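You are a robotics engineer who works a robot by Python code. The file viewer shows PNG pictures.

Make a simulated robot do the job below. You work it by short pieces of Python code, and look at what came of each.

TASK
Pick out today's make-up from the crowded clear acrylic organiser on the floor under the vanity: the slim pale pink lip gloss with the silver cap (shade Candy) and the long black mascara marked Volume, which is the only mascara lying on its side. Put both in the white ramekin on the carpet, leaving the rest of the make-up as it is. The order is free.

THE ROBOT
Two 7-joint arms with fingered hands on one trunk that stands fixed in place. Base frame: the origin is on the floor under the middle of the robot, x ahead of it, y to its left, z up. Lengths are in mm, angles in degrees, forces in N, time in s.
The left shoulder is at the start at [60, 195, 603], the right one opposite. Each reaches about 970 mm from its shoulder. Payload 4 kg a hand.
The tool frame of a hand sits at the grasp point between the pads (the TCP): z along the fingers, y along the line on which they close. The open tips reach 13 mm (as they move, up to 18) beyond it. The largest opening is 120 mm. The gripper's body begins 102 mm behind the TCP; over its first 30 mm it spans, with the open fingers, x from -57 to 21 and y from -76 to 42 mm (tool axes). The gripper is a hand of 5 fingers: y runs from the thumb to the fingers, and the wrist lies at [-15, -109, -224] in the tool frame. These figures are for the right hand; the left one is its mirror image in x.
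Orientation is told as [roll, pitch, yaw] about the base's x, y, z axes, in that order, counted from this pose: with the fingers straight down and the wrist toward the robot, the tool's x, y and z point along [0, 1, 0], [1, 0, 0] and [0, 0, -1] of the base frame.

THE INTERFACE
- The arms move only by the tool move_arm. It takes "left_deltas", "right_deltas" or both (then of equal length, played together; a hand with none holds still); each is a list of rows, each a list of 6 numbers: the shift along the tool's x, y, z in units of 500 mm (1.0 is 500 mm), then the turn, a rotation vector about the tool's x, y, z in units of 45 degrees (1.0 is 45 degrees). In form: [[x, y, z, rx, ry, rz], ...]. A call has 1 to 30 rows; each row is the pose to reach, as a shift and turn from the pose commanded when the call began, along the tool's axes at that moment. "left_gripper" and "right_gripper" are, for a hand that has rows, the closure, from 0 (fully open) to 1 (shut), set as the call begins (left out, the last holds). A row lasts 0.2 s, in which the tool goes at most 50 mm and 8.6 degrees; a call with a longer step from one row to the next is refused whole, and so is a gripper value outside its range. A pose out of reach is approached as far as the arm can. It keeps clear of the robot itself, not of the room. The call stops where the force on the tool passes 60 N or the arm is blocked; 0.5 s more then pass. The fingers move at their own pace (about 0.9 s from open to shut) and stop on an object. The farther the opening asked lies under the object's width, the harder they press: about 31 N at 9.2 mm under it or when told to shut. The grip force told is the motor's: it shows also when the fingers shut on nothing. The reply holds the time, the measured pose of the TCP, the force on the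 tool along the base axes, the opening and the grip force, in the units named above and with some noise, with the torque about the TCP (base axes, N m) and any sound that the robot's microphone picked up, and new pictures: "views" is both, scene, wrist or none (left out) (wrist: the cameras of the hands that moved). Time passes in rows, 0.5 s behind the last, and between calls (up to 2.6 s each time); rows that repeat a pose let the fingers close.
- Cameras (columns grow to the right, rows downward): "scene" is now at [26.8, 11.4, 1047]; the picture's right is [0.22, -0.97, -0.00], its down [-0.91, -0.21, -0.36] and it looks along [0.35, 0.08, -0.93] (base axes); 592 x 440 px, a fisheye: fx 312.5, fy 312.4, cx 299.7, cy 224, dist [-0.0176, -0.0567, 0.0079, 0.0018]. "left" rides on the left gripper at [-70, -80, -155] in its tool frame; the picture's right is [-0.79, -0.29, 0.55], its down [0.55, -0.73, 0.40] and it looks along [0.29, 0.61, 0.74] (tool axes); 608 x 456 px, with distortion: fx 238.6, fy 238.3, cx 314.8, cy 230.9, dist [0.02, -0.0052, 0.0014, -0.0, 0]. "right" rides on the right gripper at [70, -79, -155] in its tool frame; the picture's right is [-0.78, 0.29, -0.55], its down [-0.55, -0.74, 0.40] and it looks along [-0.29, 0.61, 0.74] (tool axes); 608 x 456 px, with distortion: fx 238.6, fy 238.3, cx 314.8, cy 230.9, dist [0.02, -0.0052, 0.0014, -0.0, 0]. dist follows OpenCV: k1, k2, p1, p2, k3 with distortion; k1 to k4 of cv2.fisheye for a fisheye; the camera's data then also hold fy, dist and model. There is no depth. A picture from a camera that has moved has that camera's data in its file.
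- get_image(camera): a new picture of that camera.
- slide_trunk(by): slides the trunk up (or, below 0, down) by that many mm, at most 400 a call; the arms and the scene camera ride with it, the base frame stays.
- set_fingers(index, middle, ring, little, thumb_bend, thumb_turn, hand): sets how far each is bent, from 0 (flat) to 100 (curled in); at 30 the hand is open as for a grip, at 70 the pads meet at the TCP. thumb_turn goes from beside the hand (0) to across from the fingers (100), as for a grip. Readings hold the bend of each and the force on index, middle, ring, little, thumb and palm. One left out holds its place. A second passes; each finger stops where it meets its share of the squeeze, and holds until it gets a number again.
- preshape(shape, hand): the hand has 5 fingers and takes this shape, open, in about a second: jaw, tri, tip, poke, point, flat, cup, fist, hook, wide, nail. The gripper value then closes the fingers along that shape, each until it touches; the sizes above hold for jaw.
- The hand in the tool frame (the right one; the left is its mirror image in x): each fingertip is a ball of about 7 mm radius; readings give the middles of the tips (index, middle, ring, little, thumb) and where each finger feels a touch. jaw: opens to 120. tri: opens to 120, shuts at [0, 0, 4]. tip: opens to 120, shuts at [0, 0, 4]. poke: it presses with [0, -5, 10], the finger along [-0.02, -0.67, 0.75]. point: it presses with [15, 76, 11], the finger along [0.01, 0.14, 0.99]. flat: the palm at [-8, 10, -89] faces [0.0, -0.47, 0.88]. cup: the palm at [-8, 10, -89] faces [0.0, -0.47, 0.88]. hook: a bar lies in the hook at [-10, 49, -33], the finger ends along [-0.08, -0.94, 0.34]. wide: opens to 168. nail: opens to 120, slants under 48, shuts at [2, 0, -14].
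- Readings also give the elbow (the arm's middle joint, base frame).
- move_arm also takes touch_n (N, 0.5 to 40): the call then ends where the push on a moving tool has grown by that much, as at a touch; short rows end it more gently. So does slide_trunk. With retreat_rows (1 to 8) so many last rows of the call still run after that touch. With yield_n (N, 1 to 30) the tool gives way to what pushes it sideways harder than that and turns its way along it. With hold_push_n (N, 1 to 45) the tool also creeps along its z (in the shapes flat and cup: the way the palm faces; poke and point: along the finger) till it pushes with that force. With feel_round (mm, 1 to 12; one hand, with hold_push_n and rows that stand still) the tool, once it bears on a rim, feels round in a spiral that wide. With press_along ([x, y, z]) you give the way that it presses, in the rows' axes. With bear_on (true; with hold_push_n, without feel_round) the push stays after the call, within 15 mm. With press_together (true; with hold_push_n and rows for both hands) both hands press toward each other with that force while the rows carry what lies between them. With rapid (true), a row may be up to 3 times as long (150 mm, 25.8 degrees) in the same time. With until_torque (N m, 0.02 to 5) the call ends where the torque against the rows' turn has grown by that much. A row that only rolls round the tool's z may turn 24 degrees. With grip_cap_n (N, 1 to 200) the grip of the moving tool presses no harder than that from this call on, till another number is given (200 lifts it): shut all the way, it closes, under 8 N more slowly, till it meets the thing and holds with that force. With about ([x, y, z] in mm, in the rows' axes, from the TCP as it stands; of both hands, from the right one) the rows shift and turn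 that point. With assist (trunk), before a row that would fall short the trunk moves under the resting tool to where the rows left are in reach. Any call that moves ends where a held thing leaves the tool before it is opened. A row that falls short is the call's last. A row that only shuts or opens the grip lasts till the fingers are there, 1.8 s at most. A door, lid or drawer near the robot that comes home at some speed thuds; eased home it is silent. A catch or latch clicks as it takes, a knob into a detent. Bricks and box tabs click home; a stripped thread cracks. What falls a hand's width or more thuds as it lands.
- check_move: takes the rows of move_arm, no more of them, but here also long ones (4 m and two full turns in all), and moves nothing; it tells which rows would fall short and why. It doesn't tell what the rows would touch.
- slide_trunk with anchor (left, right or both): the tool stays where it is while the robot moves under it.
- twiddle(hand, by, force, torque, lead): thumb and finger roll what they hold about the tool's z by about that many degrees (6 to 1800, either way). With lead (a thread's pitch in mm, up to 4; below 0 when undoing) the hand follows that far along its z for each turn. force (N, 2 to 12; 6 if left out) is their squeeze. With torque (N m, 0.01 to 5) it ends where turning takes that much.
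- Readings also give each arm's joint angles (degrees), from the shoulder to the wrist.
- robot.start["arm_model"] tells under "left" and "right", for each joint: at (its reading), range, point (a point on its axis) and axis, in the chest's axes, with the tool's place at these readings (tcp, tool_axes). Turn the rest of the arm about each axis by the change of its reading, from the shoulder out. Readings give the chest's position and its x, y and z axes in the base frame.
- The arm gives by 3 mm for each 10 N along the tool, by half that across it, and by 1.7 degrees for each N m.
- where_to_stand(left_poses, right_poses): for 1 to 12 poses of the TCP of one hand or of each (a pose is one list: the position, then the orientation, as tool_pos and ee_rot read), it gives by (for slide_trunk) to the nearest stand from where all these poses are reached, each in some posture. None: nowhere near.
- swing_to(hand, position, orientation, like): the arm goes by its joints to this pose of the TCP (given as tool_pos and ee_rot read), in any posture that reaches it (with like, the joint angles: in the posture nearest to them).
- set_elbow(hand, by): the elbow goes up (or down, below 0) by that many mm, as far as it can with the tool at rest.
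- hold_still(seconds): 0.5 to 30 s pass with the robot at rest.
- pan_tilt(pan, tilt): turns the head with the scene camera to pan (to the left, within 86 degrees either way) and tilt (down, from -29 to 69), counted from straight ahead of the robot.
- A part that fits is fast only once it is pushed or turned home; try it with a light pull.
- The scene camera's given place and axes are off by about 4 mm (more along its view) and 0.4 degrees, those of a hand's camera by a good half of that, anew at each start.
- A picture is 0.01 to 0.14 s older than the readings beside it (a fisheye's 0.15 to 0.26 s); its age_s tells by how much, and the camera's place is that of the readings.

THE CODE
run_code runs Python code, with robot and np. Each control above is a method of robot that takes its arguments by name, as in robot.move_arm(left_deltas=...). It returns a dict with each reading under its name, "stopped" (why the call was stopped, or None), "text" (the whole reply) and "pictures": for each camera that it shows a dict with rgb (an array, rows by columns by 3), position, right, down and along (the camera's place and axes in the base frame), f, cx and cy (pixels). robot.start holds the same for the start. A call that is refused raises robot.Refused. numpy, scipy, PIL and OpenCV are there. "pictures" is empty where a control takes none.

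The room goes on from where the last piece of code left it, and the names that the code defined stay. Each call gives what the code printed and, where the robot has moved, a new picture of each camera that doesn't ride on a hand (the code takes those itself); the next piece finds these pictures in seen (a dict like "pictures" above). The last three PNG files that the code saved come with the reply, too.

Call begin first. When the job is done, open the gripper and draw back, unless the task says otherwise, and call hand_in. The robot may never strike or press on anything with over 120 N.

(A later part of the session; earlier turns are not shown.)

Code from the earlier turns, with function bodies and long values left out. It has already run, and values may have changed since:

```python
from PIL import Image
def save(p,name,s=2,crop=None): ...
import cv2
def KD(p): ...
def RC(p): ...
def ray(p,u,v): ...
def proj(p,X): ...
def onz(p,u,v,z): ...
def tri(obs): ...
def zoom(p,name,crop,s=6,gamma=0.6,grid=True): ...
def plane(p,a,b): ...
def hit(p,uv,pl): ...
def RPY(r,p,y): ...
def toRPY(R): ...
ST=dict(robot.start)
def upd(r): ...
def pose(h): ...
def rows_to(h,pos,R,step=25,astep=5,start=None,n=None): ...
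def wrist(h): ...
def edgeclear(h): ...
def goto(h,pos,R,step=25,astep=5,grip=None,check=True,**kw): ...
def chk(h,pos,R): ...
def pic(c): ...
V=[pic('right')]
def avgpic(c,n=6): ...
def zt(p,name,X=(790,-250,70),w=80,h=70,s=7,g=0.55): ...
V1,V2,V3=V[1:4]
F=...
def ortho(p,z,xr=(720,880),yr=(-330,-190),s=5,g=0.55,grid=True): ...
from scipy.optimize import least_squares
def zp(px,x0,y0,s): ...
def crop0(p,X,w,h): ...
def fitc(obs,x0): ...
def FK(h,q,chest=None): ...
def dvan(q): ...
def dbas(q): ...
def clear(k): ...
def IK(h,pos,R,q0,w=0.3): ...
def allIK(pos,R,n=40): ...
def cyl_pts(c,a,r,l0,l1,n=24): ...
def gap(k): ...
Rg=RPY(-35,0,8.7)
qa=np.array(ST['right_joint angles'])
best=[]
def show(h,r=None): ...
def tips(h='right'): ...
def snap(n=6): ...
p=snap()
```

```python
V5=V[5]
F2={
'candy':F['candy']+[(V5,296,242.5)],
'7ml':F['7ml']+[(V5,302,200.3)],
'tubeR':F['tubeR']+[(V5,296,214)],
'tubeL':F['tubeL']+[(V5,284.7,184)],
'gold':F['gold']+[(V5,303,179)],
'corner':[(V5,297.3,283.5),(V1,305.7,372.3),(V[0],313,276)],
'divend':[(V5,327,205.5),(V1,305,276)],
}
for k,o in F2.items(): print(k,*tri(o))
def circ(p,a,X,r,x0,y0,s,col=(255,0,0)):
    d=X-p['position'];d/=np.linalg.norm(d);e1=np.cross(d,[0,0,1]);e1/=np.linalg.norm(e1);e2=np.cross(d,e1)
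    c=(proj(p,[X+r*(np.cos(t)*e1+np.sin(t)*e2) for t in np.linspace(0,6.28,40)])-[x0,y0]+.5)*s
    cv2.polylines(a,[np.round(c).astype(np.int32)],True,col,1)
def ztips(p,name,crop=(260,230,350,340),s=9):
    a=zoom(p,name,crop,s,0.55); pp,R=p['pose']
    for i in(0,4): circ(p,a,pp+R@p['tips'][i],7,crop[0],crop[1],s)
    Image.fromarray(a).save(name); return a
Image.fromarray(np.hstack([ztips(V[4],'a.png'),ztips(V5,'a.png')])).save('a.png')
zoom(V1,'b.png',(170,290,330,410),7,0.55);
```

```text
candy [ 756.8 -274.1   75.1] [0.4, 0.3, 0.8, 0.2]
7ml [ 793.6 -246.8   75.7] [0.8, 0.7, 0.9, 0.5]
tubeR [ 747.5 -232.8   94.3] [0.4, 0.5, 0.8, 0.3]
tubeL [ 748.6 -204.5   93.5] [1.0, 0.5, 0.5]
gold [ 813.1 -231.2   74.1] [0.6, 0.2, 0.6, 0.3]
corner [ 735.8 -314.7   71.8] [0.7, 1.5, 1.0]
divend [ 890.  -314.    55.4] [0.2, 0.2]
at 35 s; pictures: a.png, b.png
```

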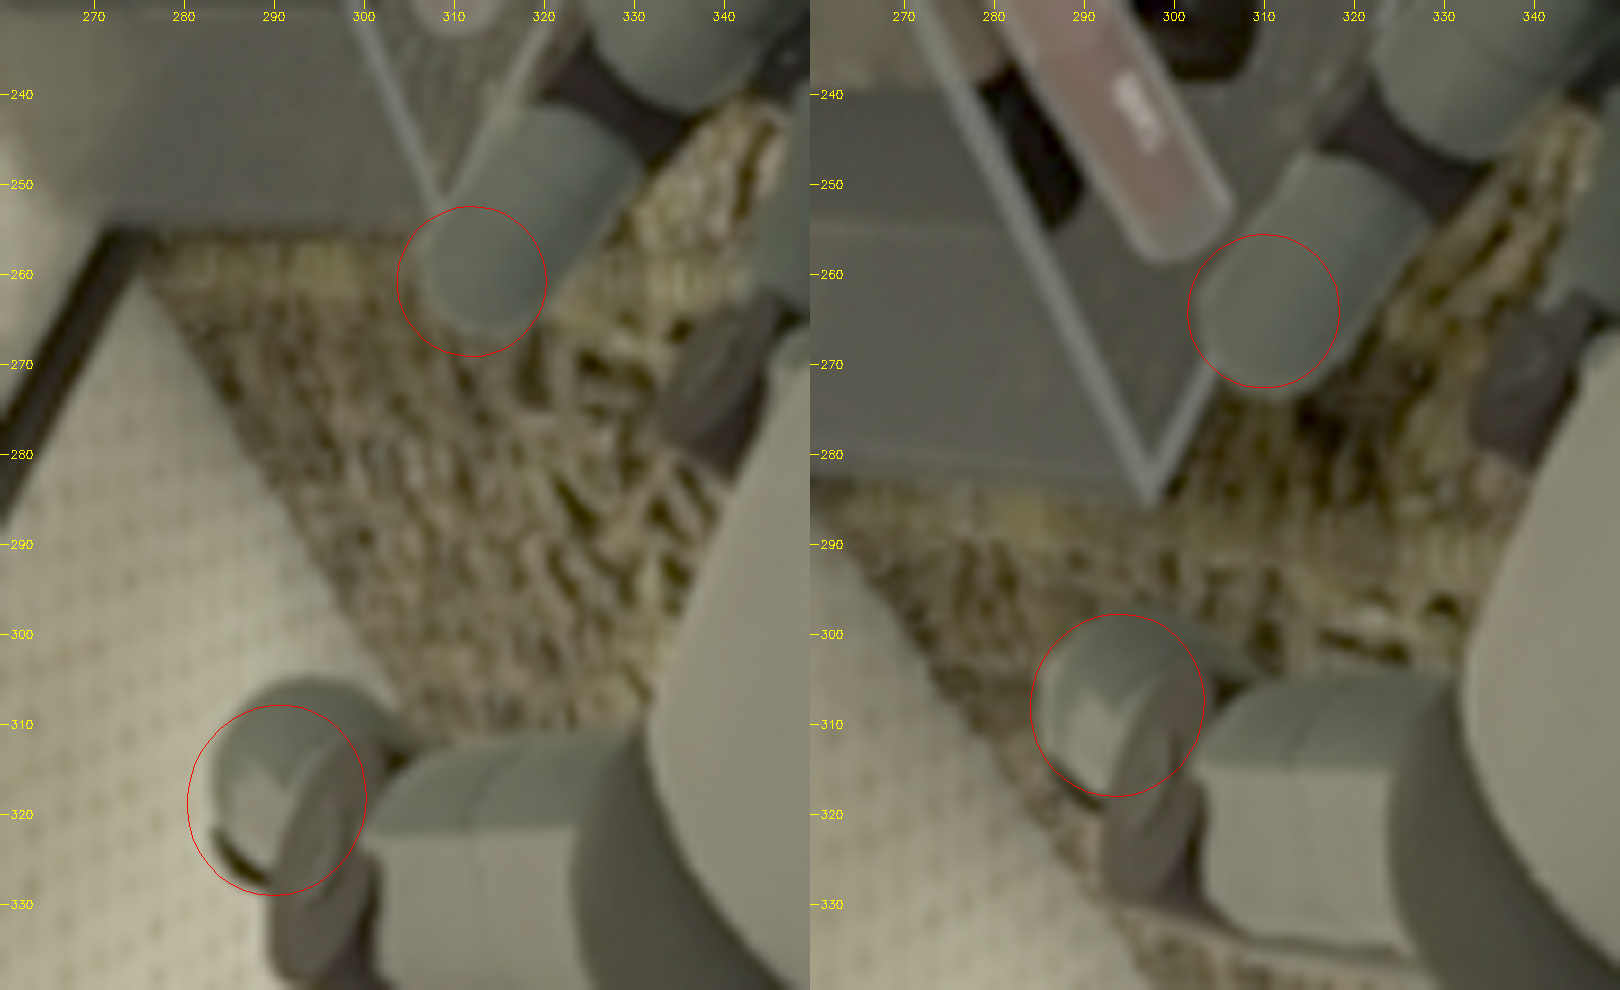

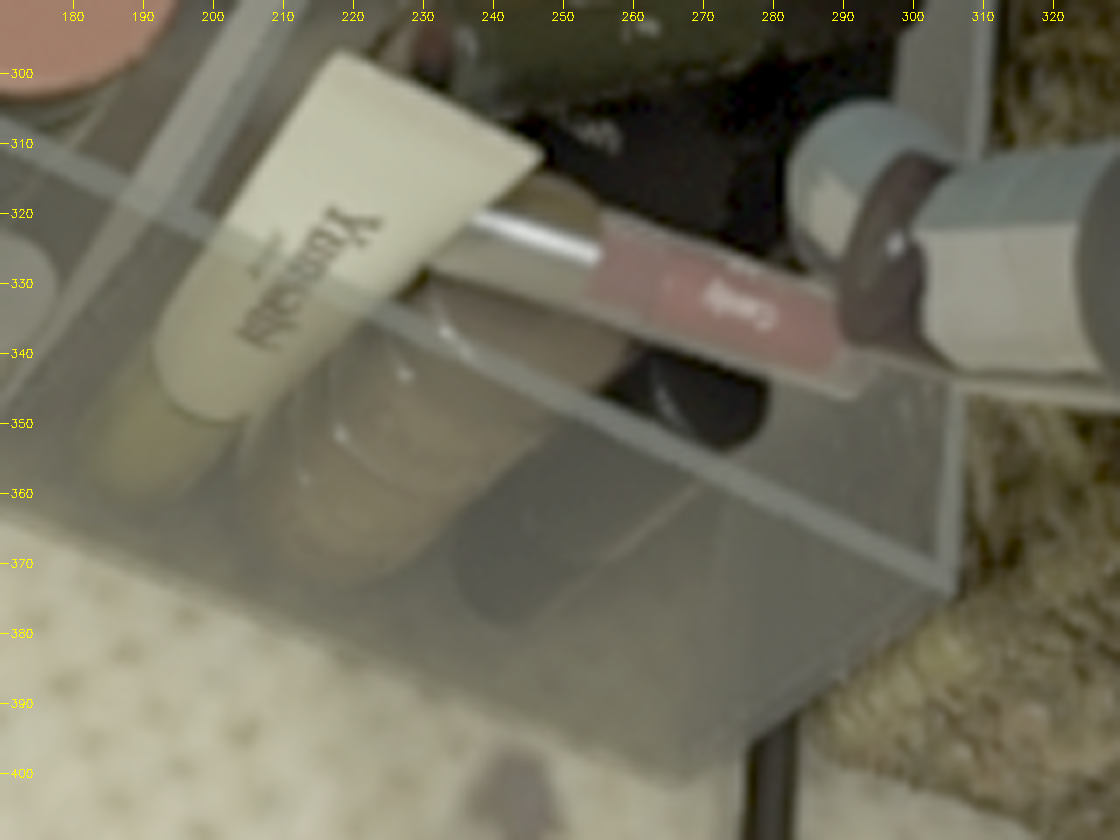

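```python
r=goto('right',[745,-272,103],Rg,step=8,grip=0.84,touch_n=4)
r=goto('right',[762,-272,92],Rg,step=5,touch_n=4)
p=snap(); print(ST['right_fingertips']); print(tips()); show('right')
save(p,'a.png'); ztips(p,'b.png',(230,220,370,340),8);
```

```text
right pos [744.4, -273.1, 103.7] rot [-34.7, 0.2, 8.9] F [-0.1, -0.8, 0.1] w 20.0 gf 0.1 ff [0.1, 0.1, 0.0, 0.1, 0.1, 0.0] stop None
   fe [ 572.8 -182.6  253.5] wr [ 620.4 -173.9  296.7] elbow [366.3, -352.5, 486.7] gap (34, 99) q [33.4, 89.3, 32.4, 75.3, -154.0, 54.8, 68.6]
right pos [762.6, -271.8, 89.7] rot [-35.2, -0.1, 8.5] F [0.7, 0.1, -0.3] w 20.0 gf 0.0 ff [0.0, 0.0, 0.0, 0.0, 0.0, 0.0] stop None
   fe [ 591.1 -179.1  239.5] wr [ 638.3 -171.4  283.3] elbow [372.8, -332.5, 477.4] gap (31, 85) q [30.8, 92.5, 31.7, 67.8, -152.9, 52.1, 67.7]
[[0.4, 17.0, 4.7], [-7.9, -7.9, -56.4], [-23.7, -9.7, -65.7], [-37.2, -11.1, -73.0], [0.0, -16.6, 2.5]]
[[ 779.9 -271.5   85.6]
 [ 750.9 -247.1  140.2]
 [ 750.3 -254.8  156.9]
 [ 749.9 -261.8  170.7]
 [ 746.5 -275.6   87.5]]
right pos [762.7, -271.7, 89.6] rot [-35.2, -0.1, 8.5] F [0.8, -0.3, 0.6] w 20.0 gf 0.1 ff [0.1, 0.0, 0.0, 0.1, 0.0, 0.0] stop None
   fe [ 591.1 -179.1  239.5] wr [ 638.2 -171.3  283.4] elbow [372.8, -332.5, 477.4] gap (31, 85) q [30.8, 92.5, 31.7, 67.8, -153.0, 52.1, 67.8]
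at 39 s; pictures: scene, a.png, b.png
```

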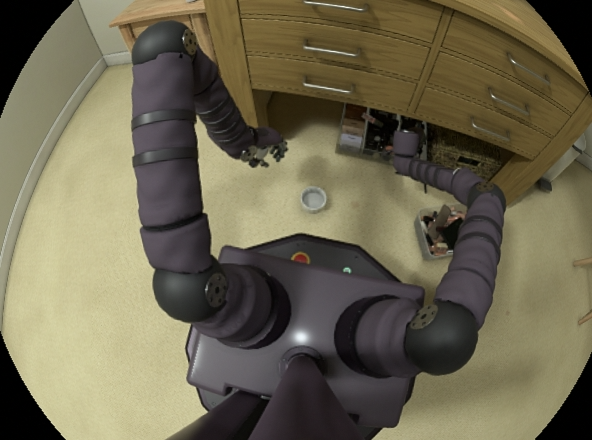

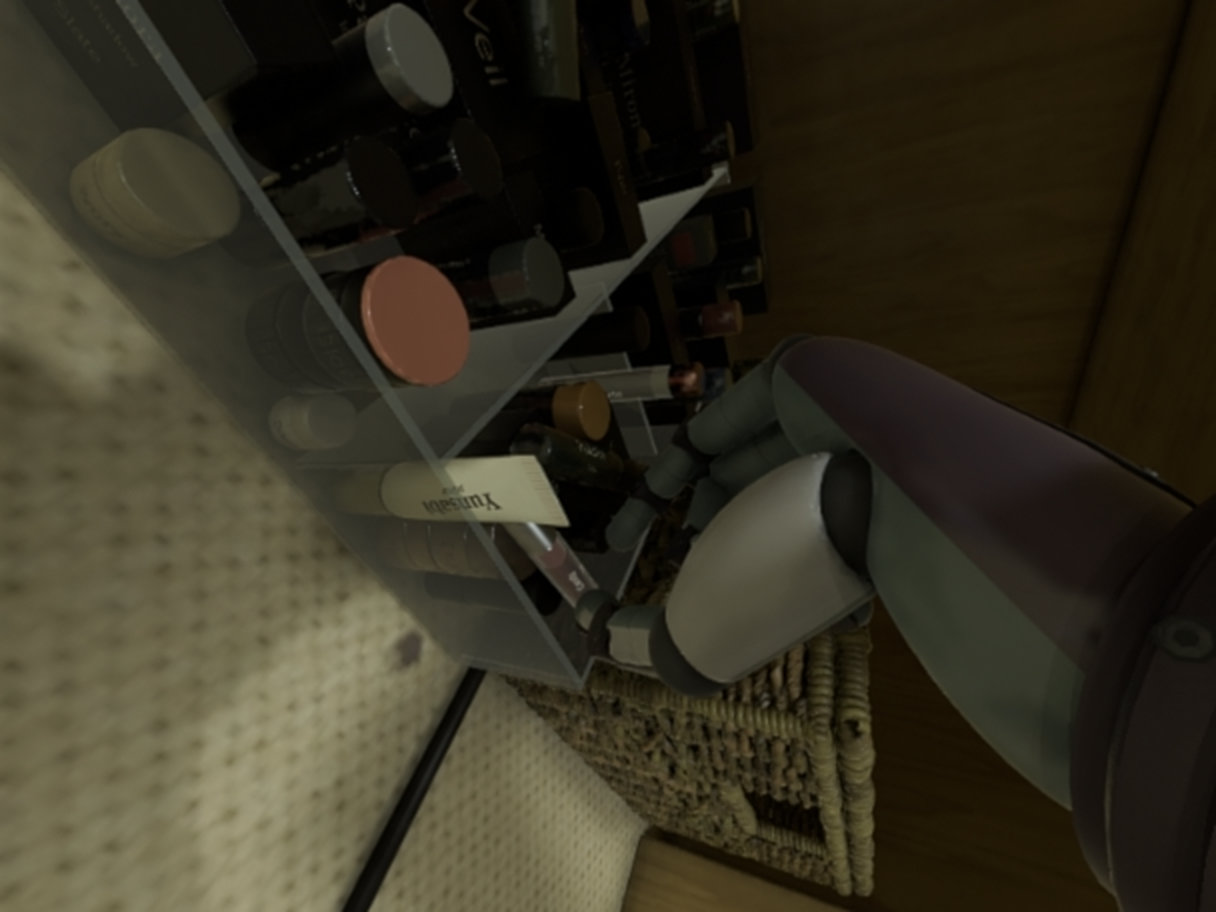

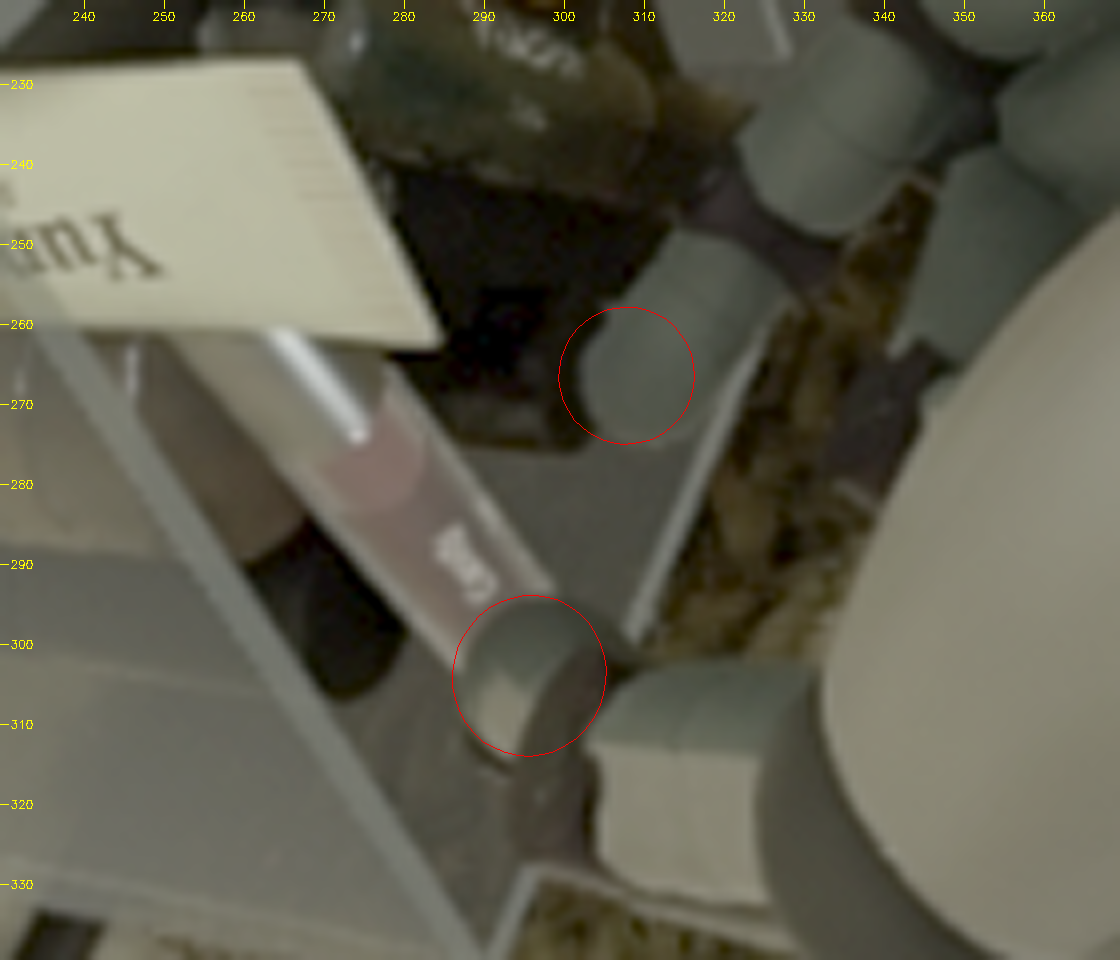

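```python
V6=V[6]
def fitcyl(obs,A,B,r0):
    A=np.array(A,float);B=np.array(B,float);d=(B-A)/np.linalg.norm(B-A);e1=np.cross(d,[0,0,1]);e1/=np.linalg.norm(e1);e2=np.cross(e1,d)
    def ends(x): return A+x[0]*e1+x[1]*e2,B+x[2]*e1+x[3]*e2
    def f(x):
        a,b=ends(x);dd=(b-a)/np.linalg.norm(b-a);o_=[]
        for p,pts in obs:
            for u,v in pts:
                o,r=ray(p,u,v);n=np.cross(r,dd);n/=np.linalg.norm(n);o_.append(abs((a-o)@n)-x[4])
        return o_
    s=least_squares(f,[0,0,0,0,r0]);return (*ends(s.x),s.x[4],np.round(s.fun,1))
gobs=[(V6,[(251,262.5),(268,280.5),(287,302),(277.5,264),(288,278.5),(298.5,292.5)]),
(V5,[(269,215),(281,232),(295.5,256.5),(287,215),(291.5,225),(306,250)]),
(V2,[(210.5,390.3),(240,396),(271,402.7),(169,410),(203,416),(240,421)]),
(V3,[(299,412.5),(320,416),(340,420.3),(272,432),(300,435.5),(336,441.3)])]
print(fitcyl(gobs,[753,-231,70],[763.5,-300,70],7))
print(tri(F2['candy']+[(V6,287.7,290)]))
print(tri([(V6,291.5,343.5),(V5,297.3,283.5),(V1,305,372)]))
```

```text
(array([ 753.1, -231. ,   70.3]), array([ 764.7, -299.8,   69.6]), np.float64(6.626908060875967), array([ 0.1, -0.5, -0.7,  0.2, -0.1, -0.1,  0.7, -0.4,  0.4,  0.6, -0.3,  0.1, -0.9, -0.8, -1. ,  0.4,  0.9,  0.6,  0.7,  1. ,  0.6, -0.6, -0.7,
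       -0.1]))
(array([ 756.3, -273.6,   76. ]), [0.5, 0.3, 0.8, 0.5, 0.7])
(array([ 734.6, -313.9,   73.3]), [1.2, 1.5, 0.5])
at 39 s; pictures: none, as the robot has not moved
```

```python
def rel(h,d,n=4,R=None,**kw):
    p,Rc=pose(h); rows=rows_to(h,p+np.array(d,float),Rc if R is None else R,n=n)
    r=upd(robot.move_arm(**{h+'_deltas':rows},**kw)); show(h); return r
rel('right',[0,0,-9],n=4,touch_n=2.5); print(tips()[[0,4]])
p=snap(3); a1=ztips(p,'b.png',(250,240,340,340),8)
if not ST['stopped']:
    dz=72.5-tips()[4][2]
    rel('right',[0,0,dz],n=5,touch_n=2.5); print(tips()[[0,4]])
    p=snap(3); a2=ztips(p,'b.png',(250,240,340,340),8)
    Image.fromarray(np.hstack([a1,a2])).save('b.png'); show('right')
```

```text
right pos [761.8, -271.8, 81.7] rot [-35.2, -0.1, 8.5] F [-0.2, 0.5, -0.2] w 20.0 gf 0.1 ff [0.0, 0.0, 0.0, 0.0, 0.1, 0.0] stop None
   fe [ 589.9 -178.7  230.7] wr [ 637.2 -170.5  274.3] elbow [374.5, -327.3, 471.4] gap (38, 82) q [30.6, 93.6, 31.2, 66.5, -153.4, 51.6, 68.3]
[[ 779.  -271.6   77.7]
 [ 745.6 -275.7   79.6]]
right pos [762.9, -270.9, 77.3] rot [-35.2, -0.1, 8.5] F [-0.7, 0.2, 2.8] w 17.9 gf 0.0 ff [0.0, 0.0, 0.0, 0.1, 2.3, 0.0] stop stopped in row 5 (right hand): the force on the tool changed by as much as was asked; the commanded pose now lies on the row's line, as far along as the tool got
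   fe [ 590.8 -179.   224.3] wr [ 638.1 -170.6  267.8] elbow [371.2, -323.7, 466.0] gap (42, 79) q [30.2, 94.3, 30.8, 65.2, -153.3, 51.0, 68.3]
[[ 780.1 -270.7   73.3]
 [ 744.9 -276.6   74.4]]
right pos [762.4, -271.1, 77.1] rot [-35.3, -0.1, 8.5] F [-0.5, 0.1, 4.8] w 18.4 gf 0.1 ff [0.1, 0.0, 0.1, 0.1, 4.4, 0.0] stop None
   fe [ 590.6 -179.8  224.2] wr [ 637.9 -171.4  267.7] elbow [371.2, -323.7, 466.0] gap (42, 78) q [30.3, 94.3, 30.8, 65.2, -153.4, 51.1, 68.4]
at 44 s; pictures: scene, b.png
```

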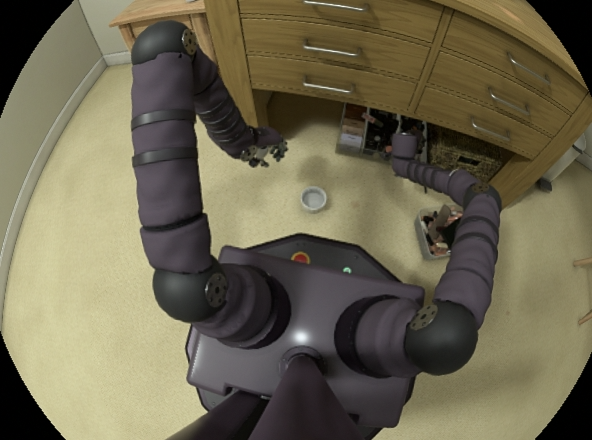

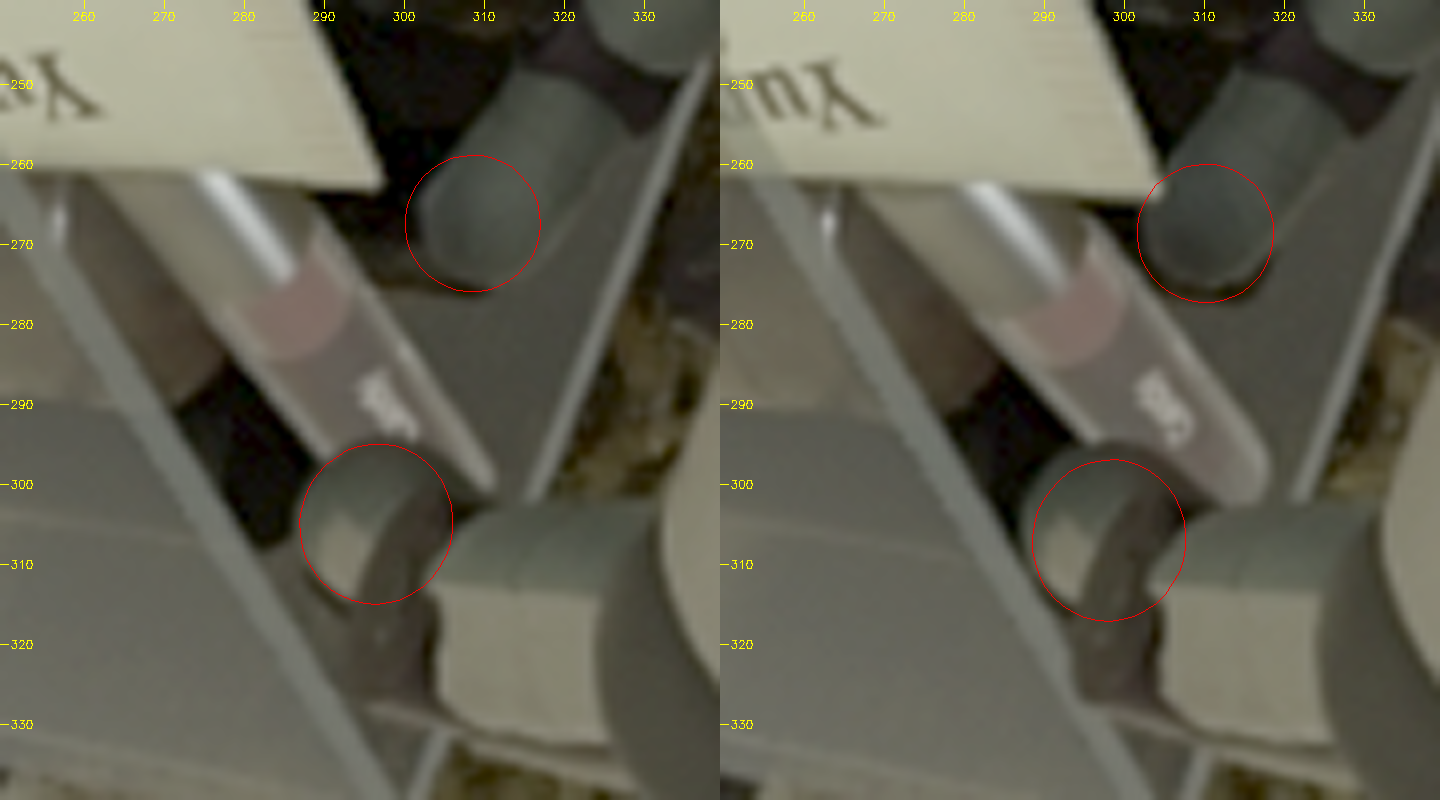

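```python
p0,Rc=pose('right')
rows=rows_to('right',p0+[1.0,0,-1.5],Rc,n=2); rows+= [rows[-1]]*5
r=upd(robot.move_arm(right_deltas=rows,right_gripper=1.0,grip_cap_n=6)); show('right'); print(r['text'][-900:]); print(tips()[[0,4]])
p=snap(3); ztips(p,'b.png',(240,225,350,345),8); show('right')
```

```text
right pos [764.5, -271.5, 76.0] rot [-35.3, 0.0, 8.5] F [-0.5, 0.0, 5.2] w 7.4 gf 5.6 ff [5.6, 0.0, 0.1, 0.0, 10.0, 0.1] stop None
   fe [ 592.6 -179.7  223.7] wr [ 639.9 -171.5  267.3] elbow [374.3, -323.1, 465.0] gap (42, 77) q [30.0, 94.5, 30.7, 64.5, -153.1, 50.7, 68.1]
_elbow: [337.9, 289.7, 778.1]
right_tool_pos: [764.5, -271.5, 76.0]
right_ee_rot: [-35.3, 0.0, 8.5]
right_force: [-0.5, 0.0, 5.2]
right_mean force: [-1.2, -0.07, 5.03]
right_moment: [-0.08, 0.05, 0.01]
right_grip_width: 7.4
right_grasp_force: 5.6
right_shape: tip
right_bend: [69.0, 100.0, 100.0, 100.0, 66.0, 100.0]
right_finger forces: [5.6, 0.0, 0.1, 0.0, 10.0, 0.1]
right_fingertips: [[-0.2, 9.2, 3.6], [-7.7, -5.7, -68.9], [-24.1, -6.6, -78.1], [-38.1, -6.6, -84.2], [-2.1, -13.6, 4.2]]
right_touch: [[-0.7, 4.2, 4.9], -, -, -, [0.2, -12.8, 8.9]]
right_joint angles: [30.0, 94.5, 30.7, 64.5, -153.1, 50.7, 68.1]
right_elbow: [374.3, -323.1, 465.0]
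right joints allow a turn about the tool's z of: [60.0, -40.0]
trunk travel left (down, up): [1.0, 591.0]
chest position: [1.8, -0.0, 573.9]
chest axes: [[1.0, 0.0, -0.0022], [0.0, 1.0, -0.0002], [0.0022, 0.0002, 1.0]]
head pan, tilt: [13.0, 68.8]
[[ 773.9 -272.4   73.2]
 [ 751.7 -277.6   73.8]]
right pos [764.5, -271.4, 75.9] rot [-35.3, 0.0, 8.5] F [-0.4, 0.7, 5.9] w 7.4 gf 6.5 ff [5.5, 0.0, 0.1, 0.1, 10.0, 0.0] stop None
   fe [ 592.6 -179.7  223.7] wr [ 639.9 -171.5  267.3] elbow [374.3, -323.1, 465.0] gap (42, 77) q [30.0, 94.5, 30.7, 64.5, -153.1, 50.7, 68.1]
at 46 s; pictures: scene, b.png
```

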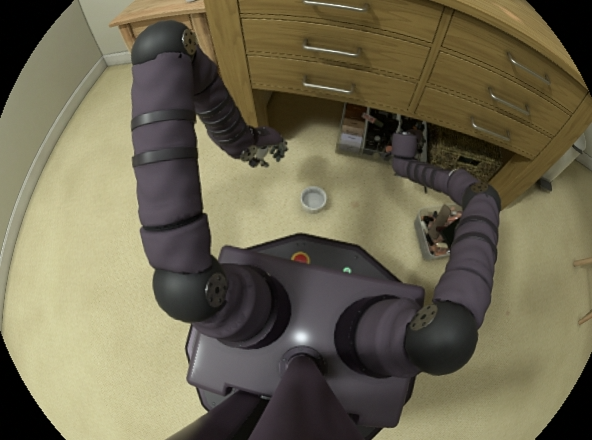

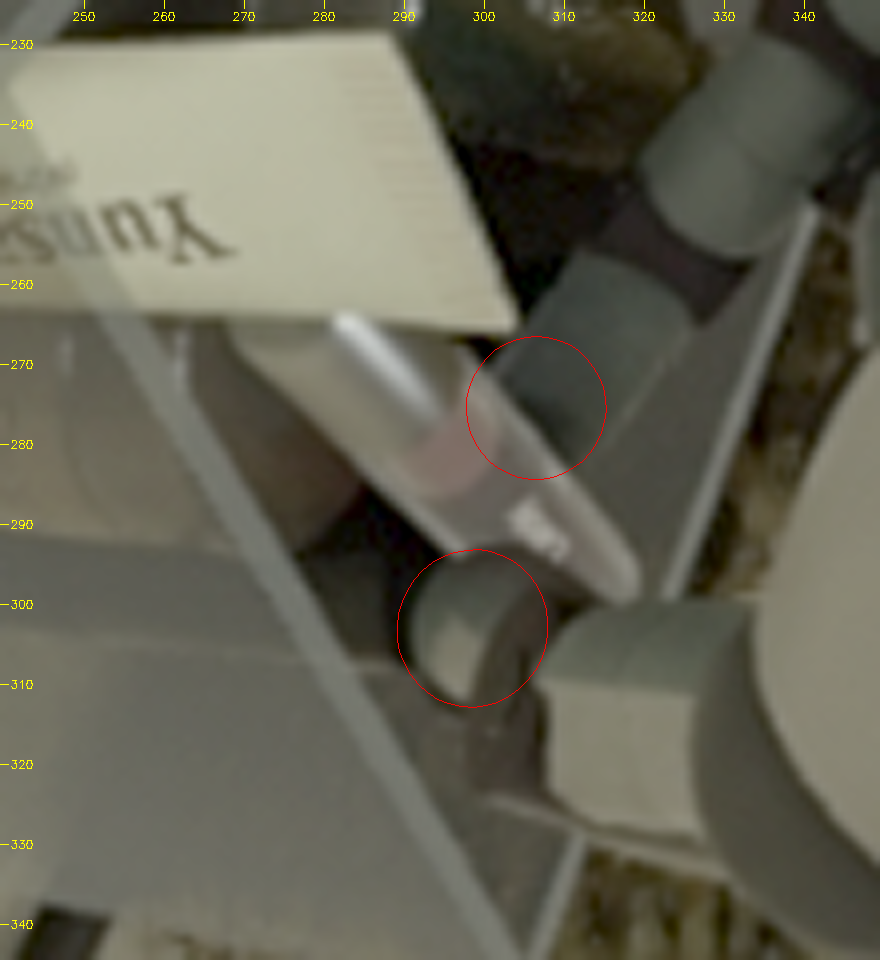

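```python
rel('right',[0,0,8],n=4); print(ST['right_fingertips'],ST.get('right_touch'))
p=snap(3); a1=ztips(p,'b.png',(240,225,350,345),7)
rel('right',[0,0,12],n=4); print(ST['right_fingertips'],ST.get('right_touch'))
p=snap(3); a2=ztips(p,'b.png',(240,225,350,345),7)
Image.fromarray(np.hstack([a1,a2])).save('b.png'); show('right')
```

```text
right pos [764.8, -271.2, 82.7] rot [-35.2, -0.1, 8.5] F [-0.2, 0.9, -0.3] w 7.4 gf 2.9 ff [2.8, 0.0, 0.1, 0.1, 2.7, 0.0] stop None
   fe [ 592.7 -180.5  230. ] wr [ 640.  -172.4  273.7] elbow [369.7, -324.2, 469.3] gap (36, 79) q [30.2, 93.5, 30.9, 65.8, -152.8, 51.1, 68.1]
[[0.7, 9.9, 4.9], [-8.1, -7.2, -64.4], [-24.4, -8.6, -73.8], [-37.8, -7.3, -79.6], [-1.2, -14.0, 4.6]] [[0.2, 5.3, 6.2], None, None, None, [0.5, -8.1, 6.3]]
right pos [764.9, -272.1, 94.5] rot [-35.2, -0.1, 8.5] F [-0.6, -0.6, 0.1] w 7.4 gf 2.9 ff [2.9, 0.0, 0.0, 0.0, 2.7, 0.0] stop None
   fe [ 592.5 -180.9  242.3] wr [ 639.6 -173.1  286.2] elbow [373.4, -335.2, 480.7] gap (28, 85) q [30.5, 91.7, 31.3, 68.2, -152.2, 52.0, 67.9]
[[0.7, 9.9, 4.9], [-8.1, -7.2, -64.4], [-24.4, -8.6, -73.8], [-37.8, -7.3, -79.6], [-1.2, -14.0, 4.6]] [[-0.3, 4.8, 6.1], None, None, None, [0.3, -7.8, 5.6]]
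right pos [765.0, -272.1, 94.7] rot [-35.2, -0.1, 8.5] F [0.0, 0.1, -0.8] w 7.4 gf 3.2 ff [2.9, 0.1, 0.0, 0.0, 2.6, 0.1] stop None
   fe [ 592.1 -180.5  242.3] wr [ 639.3 -172.6  286. ] elbow [371.1, -329.6, 479.4] gap (28, 85) q [30.5, 91.7, 31.3, 68.3, -152.2, 52.0, 67.9]
at 51 s; pictures: scene, b.png
```

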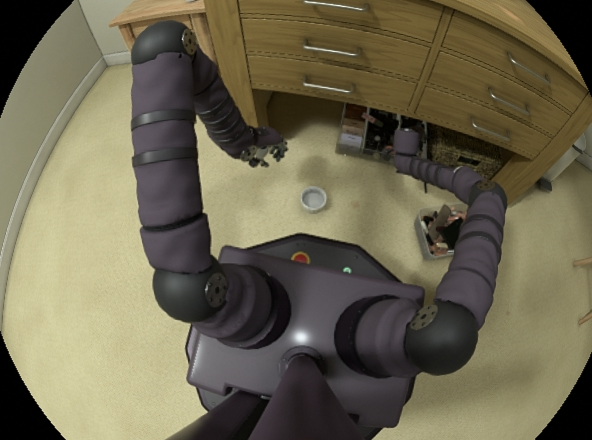

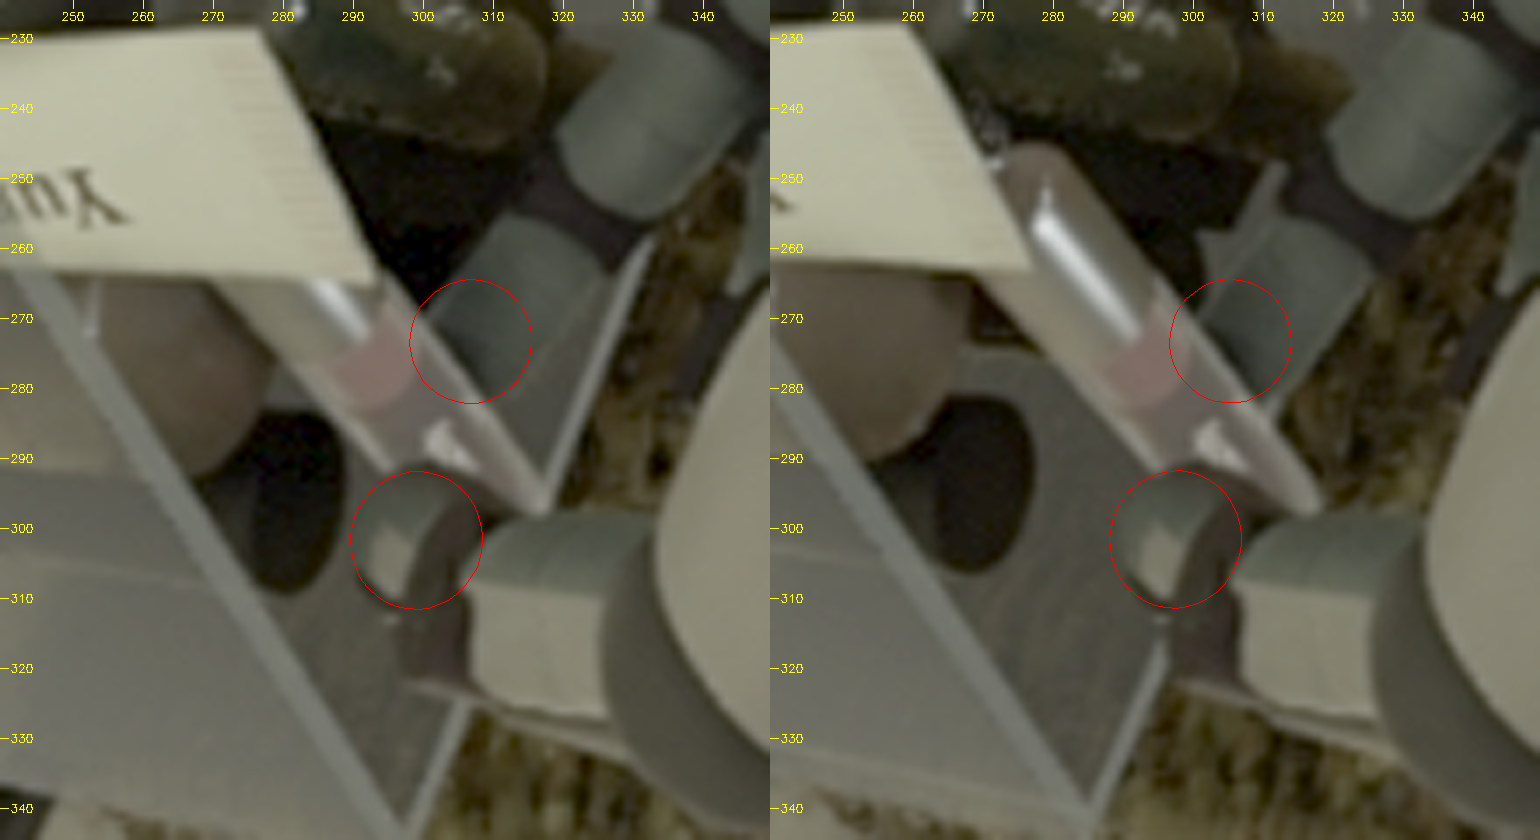

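```python
r=goto('right',[762,-279,112],RPY(-37,-5,8.5),step=4,astep=1.5)
p=snap(2); a1=ztips(p,'b.png',(220,215,350,345),6)
r=goto('right',[700,-279,116],RPY(-37,-5,8.5),step=7)
p=snap(3); a2=ztips(p,'b.png',(220,215,350,345),6)
Image.fromarray(np.hstack([a1,a2])).save('b.png'); save(p,'a.png')
```

```text
right pos [760.6, -279.2, 113.8] rot [-36.8, -4.9, 8.5] F [0.1, -0.5, 0.3] w 7.4 gf 2.6 ff [2.9, 0.1, 0.0, 0.0, 2.7, 0.0] stop None
   fe [ 574.8 -192.3  248.9] wr [ 619.4 -174.5  292.4] elbow [372.5, -345.0, 499.1] gap (39, 97) q [31.2, 88.4, 27.9, 73.4, -158.6, 54.3, 76.7]
right pos [701.5, -277.2, 113.3] rot [-36.8, -5.0, 8.5] F [-0.6, -0.4, -0.1] w 7.9 gf 3.1 ff [3.2, 0.1, 0.0, 0.0, 3.0, 0.1] stop None
   fe [ 514.5 -199.8  253.2] wr [ 559.5 -174.3  292.3] elbow [360.0, -374.8, 526.7] gap (78, 135) q [34.3, 82.8, 24.1, 88.4, -162.5, 61.1, 84.7]
at 55 s; pictures: scene, b.png, a.png
```

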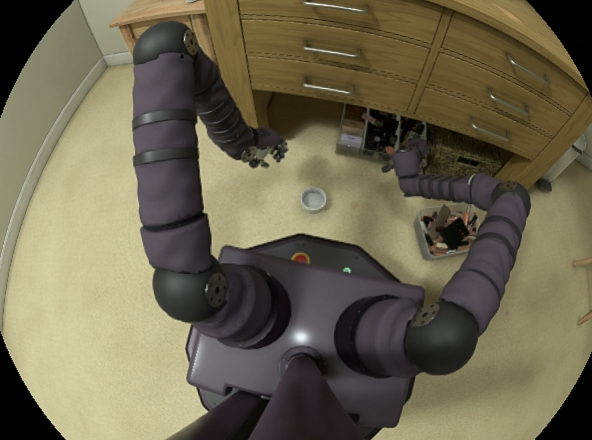

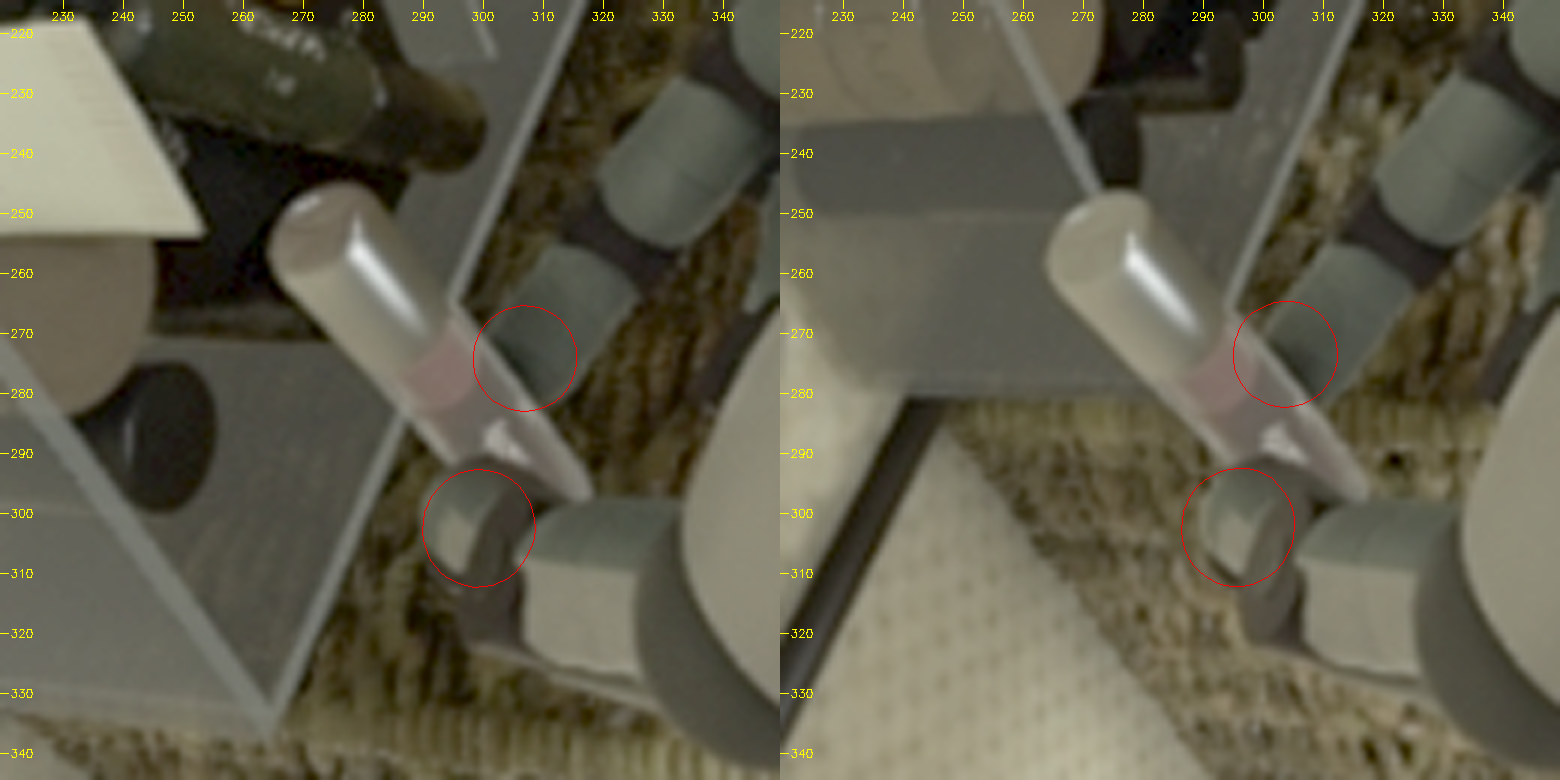

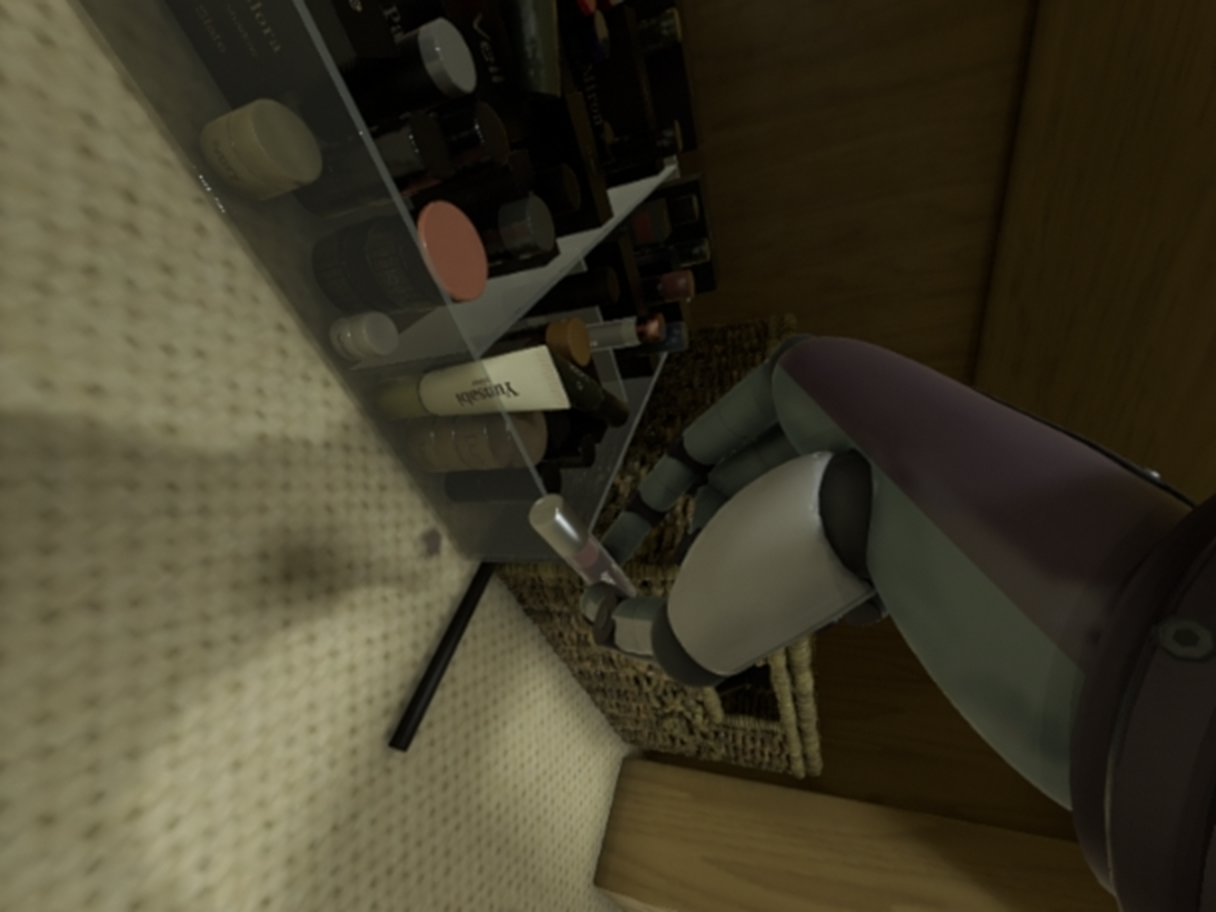

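```python
q=ST['right_joint angles']
for ro in(-20,-10,0):
  for pi in(0,8):
    for ya in(-15,0,15,30):
      qq,e=IK('right',np.array([501,80,32.]),RPY(ro,pi,ya),[15,98,22,100,-150,70,90]); k=FK('right',qq)
      print(ro,pi,ya,qq,round(e,1),k['fe'],k['pts'][3])
r=goto('left',[530,280,180],RPY(0,0,-55),step=15)
```

```text
-20 0 -15 [   6.6  112.3   36.3   84.7 -139.4   92.1  115.2] 0.0 [357.2 143.8 223.6] [ 375.1 -151.3  421.4]
-20 0 0 [   8.8  108.8   31.4   91.  -147.    85.5  108.8] 0.0 [343.4 110.2 219.8] [ 382.5 -172.2  432.5]
-20 0 15 [  10.8  105.2   26.8   95.9 -155.1   77.5  102.5] 0.0 [337.9  73.8 216.3] [ 388.7 -193.5  445.4]
-20 0 30 [  13.   101.6   22.8   99.2 -163.6   68.    96.2] 0.0 [341.1  36.8 213.3] [ 393.  -215.5  458.5]
-20 8 -15 [   7.3  110.4   38.4   83.8 -132.7   87.4  109.4] 0.0 [383.4 142.2 240.2] [ 380.4 -158.1  430.7]
-20 8 0 [   8.5  107.3   33.9   89.3 -138.7   81.2  102.1] 0.0 [368.9 116.6 236.5] [ 386.8 -173.   442.2]
-20 8 15 [   9.5  104.    29.5   93.9 -145.    73.7   95.1] 0.0 [360.8  87.7 233.3] [ 392.6 -188.   455.7]
-20 8 30 [  10.5  100.6   25.4   97.4 -151.5   65.1   88.3] 0.0 [359.5  57.1 230.6] [ 397.6 -202.9  470.3]
-10 0 -15 [  14.3  110.5   35.4   92.1 -148.    87.6  120.9] 0.0 [349.4 105.6 227.7] [ 374.8 -195.4  415.4]
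-10 0 0 [  16.3  106.9   31.2   96.4 -154.6   79.3  113.1] 0.0 [344.8  72.8 224. ] [ 380.2 -216.4  427.8]
-10 0 15 [  18.3  103.4   27.6   99.3 -161.2   69.6  105.2] 0.0 [347.6  39.7 220.8] [ 383.8 -237.4  440.8]
-10 0 30 [  -0.7   90.3    7.3  101.2 -164.    49.6  123.8] 1.1 [378.4  -9.5 229.8] [ 412.4 -171.5  544.6]
-10 8 -15 [  14.8  108.5   37.8   91.4 -140.2   82.5  115.6] 0.0 [375.9 103.6 244.9] [ 380.  -202.5  426. ]
-10 8 0 [  15.7  105.3   33.9   94.9 -144.9   74.8  106.8] 0.0 [370.7  79.2 241.5] [ 385.2 -216.4  438.9]
-10 8 15 [  16.4  102.1   30.4   97.4 -149.3   66.1   98.1] 0.0 [370.9  53.9 238.9] [ 389.7 -229.5  452.9]
-10 8 30 [  16.8   98.9   27.2   99.  -153.2   56.3   89.3] 0.0 [376.6  29.2 236.9] [ 393.5 -240.8  467.8]
0 0 -15 [  22.3  109.9   34.4   97.3 -157.8   82.3  125.5] 0.0 [341.7  68.2 223.9] [ 364.9 -238.1  403.1]
0 0 0 [  24.4  106.2   31.1   99.9 -163.1   72.1  116.5] 0.0 [346.1  36.1 220.8] [ 368.2 -260.1  416.4]
0 0 15 [  12.3   94.1   17.2  101.6 -164.    54.6  125.4] 0.0 [369.   -9.7 223.9] [ 403.5 -232.1  499.3]
0 0 30 [  27.9  100.8   30.4  100.1 -164.    48.8   90.6] 14.2 [380.9  -7.1 226.9] [ 369.4 -293.6  437.3]
0 8 -15 [  22.8  107.9   37.2   96.9 -149.2   77.1  120.7] 0.0 [367.6  66.  241.6] [ 369.6 -245.3  413.6]
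0 8 0 [  23.4  104.5   34.2   98.7 -152.1   67.9  110.5] 0.0 [371.5  42.3 239.2] [ 374.3 -259.1  428.1]
0 8 15 [  23.7  101.4   31.6   99.5 -153.8   57.9  100.1] 0.0 [380.   20.4 237.7] [ 378.7 -269.9  443.1]
0 8 30 [  23.1   98.3   29.2   99.3 -154.    47.1   89.1] 0.0 [392.7   1.4 237.2] [ 383.8 -275.9  459.7]
left pos [531.1, 279.8, 177.2] rot [0.1, -0.2, -55.2] F [0.6, 0.5, -0.2] w 25.0 gf 0.0 ff [0.1, 0.0, 0.1, 0.0, 0.0, 0.1] stop None
   fe [421.5 350.6 393.3] wr [479.2 379.3 400.6] elbow [332.8, 360.0, 740.1] gap (107, 661) q [18.3, 48.5, -13.2, 116.8, -91.4, -28.8, 10.5]
at 57 s; pictures: scene
```

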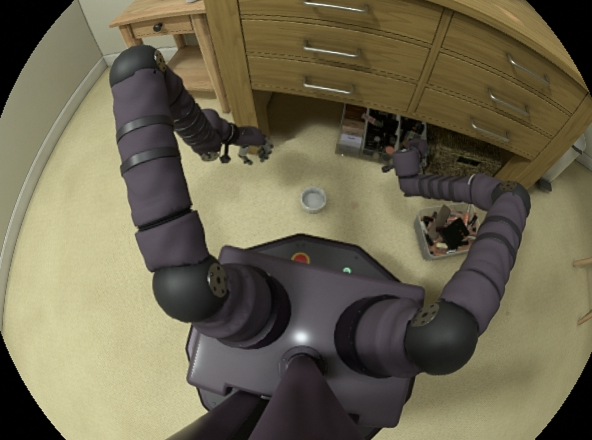

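```python
Rp=RPY(-10,8,5)
chk('right',[610,-130,120],RPY(-25,6,8))
r=goto('right',[610,-130,120],RPY(-25,6,8),step=14,astep=3)
chk('right',[501,75,95],Rp)
r=goto('right',[501,75,95],Rp,step=14,astep=3)
p=snap(3); save(p,'a.png'); print(ST['right_fingertips'],ST.get('right_touch'))
l=avgpic('left',2); zt(l,'b.png',(501,80,60),90,80,5,0.9);
```

```text
every row is in reach
right fingertips at the last pose, as now bent (base frame): [[619.0, -131.0, 114.0], [605.0, -111.0, 182.0], [607.0, -122.0, 197.0], [609.0, -131.0, 208.0], [595.0, -136.0, 118.0]]
right pos [609.7, -131.0, 119.8] rot [-25.6, 5.7, 8.1] F [-0.2, 0.4, -0.2] w 7.9 gf 3.3 ff [3.2, 0.0, 0.1, 0.1, 2.9, 0.0] stop None
   fe [457.1 -80.5 307.6] wr [509.9 -62.1 340.3] elbow [377.4, -339.9, 536.2] gap (92, 259) q [28.7, 83.2, 31.3, 103.8, -145.9, 69.6, 84.2]
every row is in reach
right fingertips at the last pose, as now bent (base frame): [[510.0, 76.0, 90.0], [503.0, 78.0, 161.0], [505.0, 64.0, 173.0], [506.0, 52.0, 181.0], [487.0, 72.0, 95.0]]
right pos [501.1, 73.3, 97.3] rot [-9.7, 8.1, 4.9] F [-0.6, 0.1, 0.8] w 7.9 gf 2.4 ff [3.2, 0.1, 0.1, 0.1, 2.9, 0.1] stop None
   fe [369.   66.8 304.9] wr [422.5  90.2 333. ] elbow [390.9, -249.8, 469.1] gap (178, 387) q [18.5, 98.9, 38.7, 105.3, -143.4, 78.5, 101.1]
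[[0.8, 10.3, 5.2], [-8.1, -7.2, -64.4], [-24.5, -8.2, -73.3], [-37.1, -9.6, -79.5], [-1.2, -14.0, 4.6]] [[1.3, 3.4, 5.6], None, None, None, [0.2, -7.6, 6.0]]
at 64 s; pictures: scene, a.png, b.png
```

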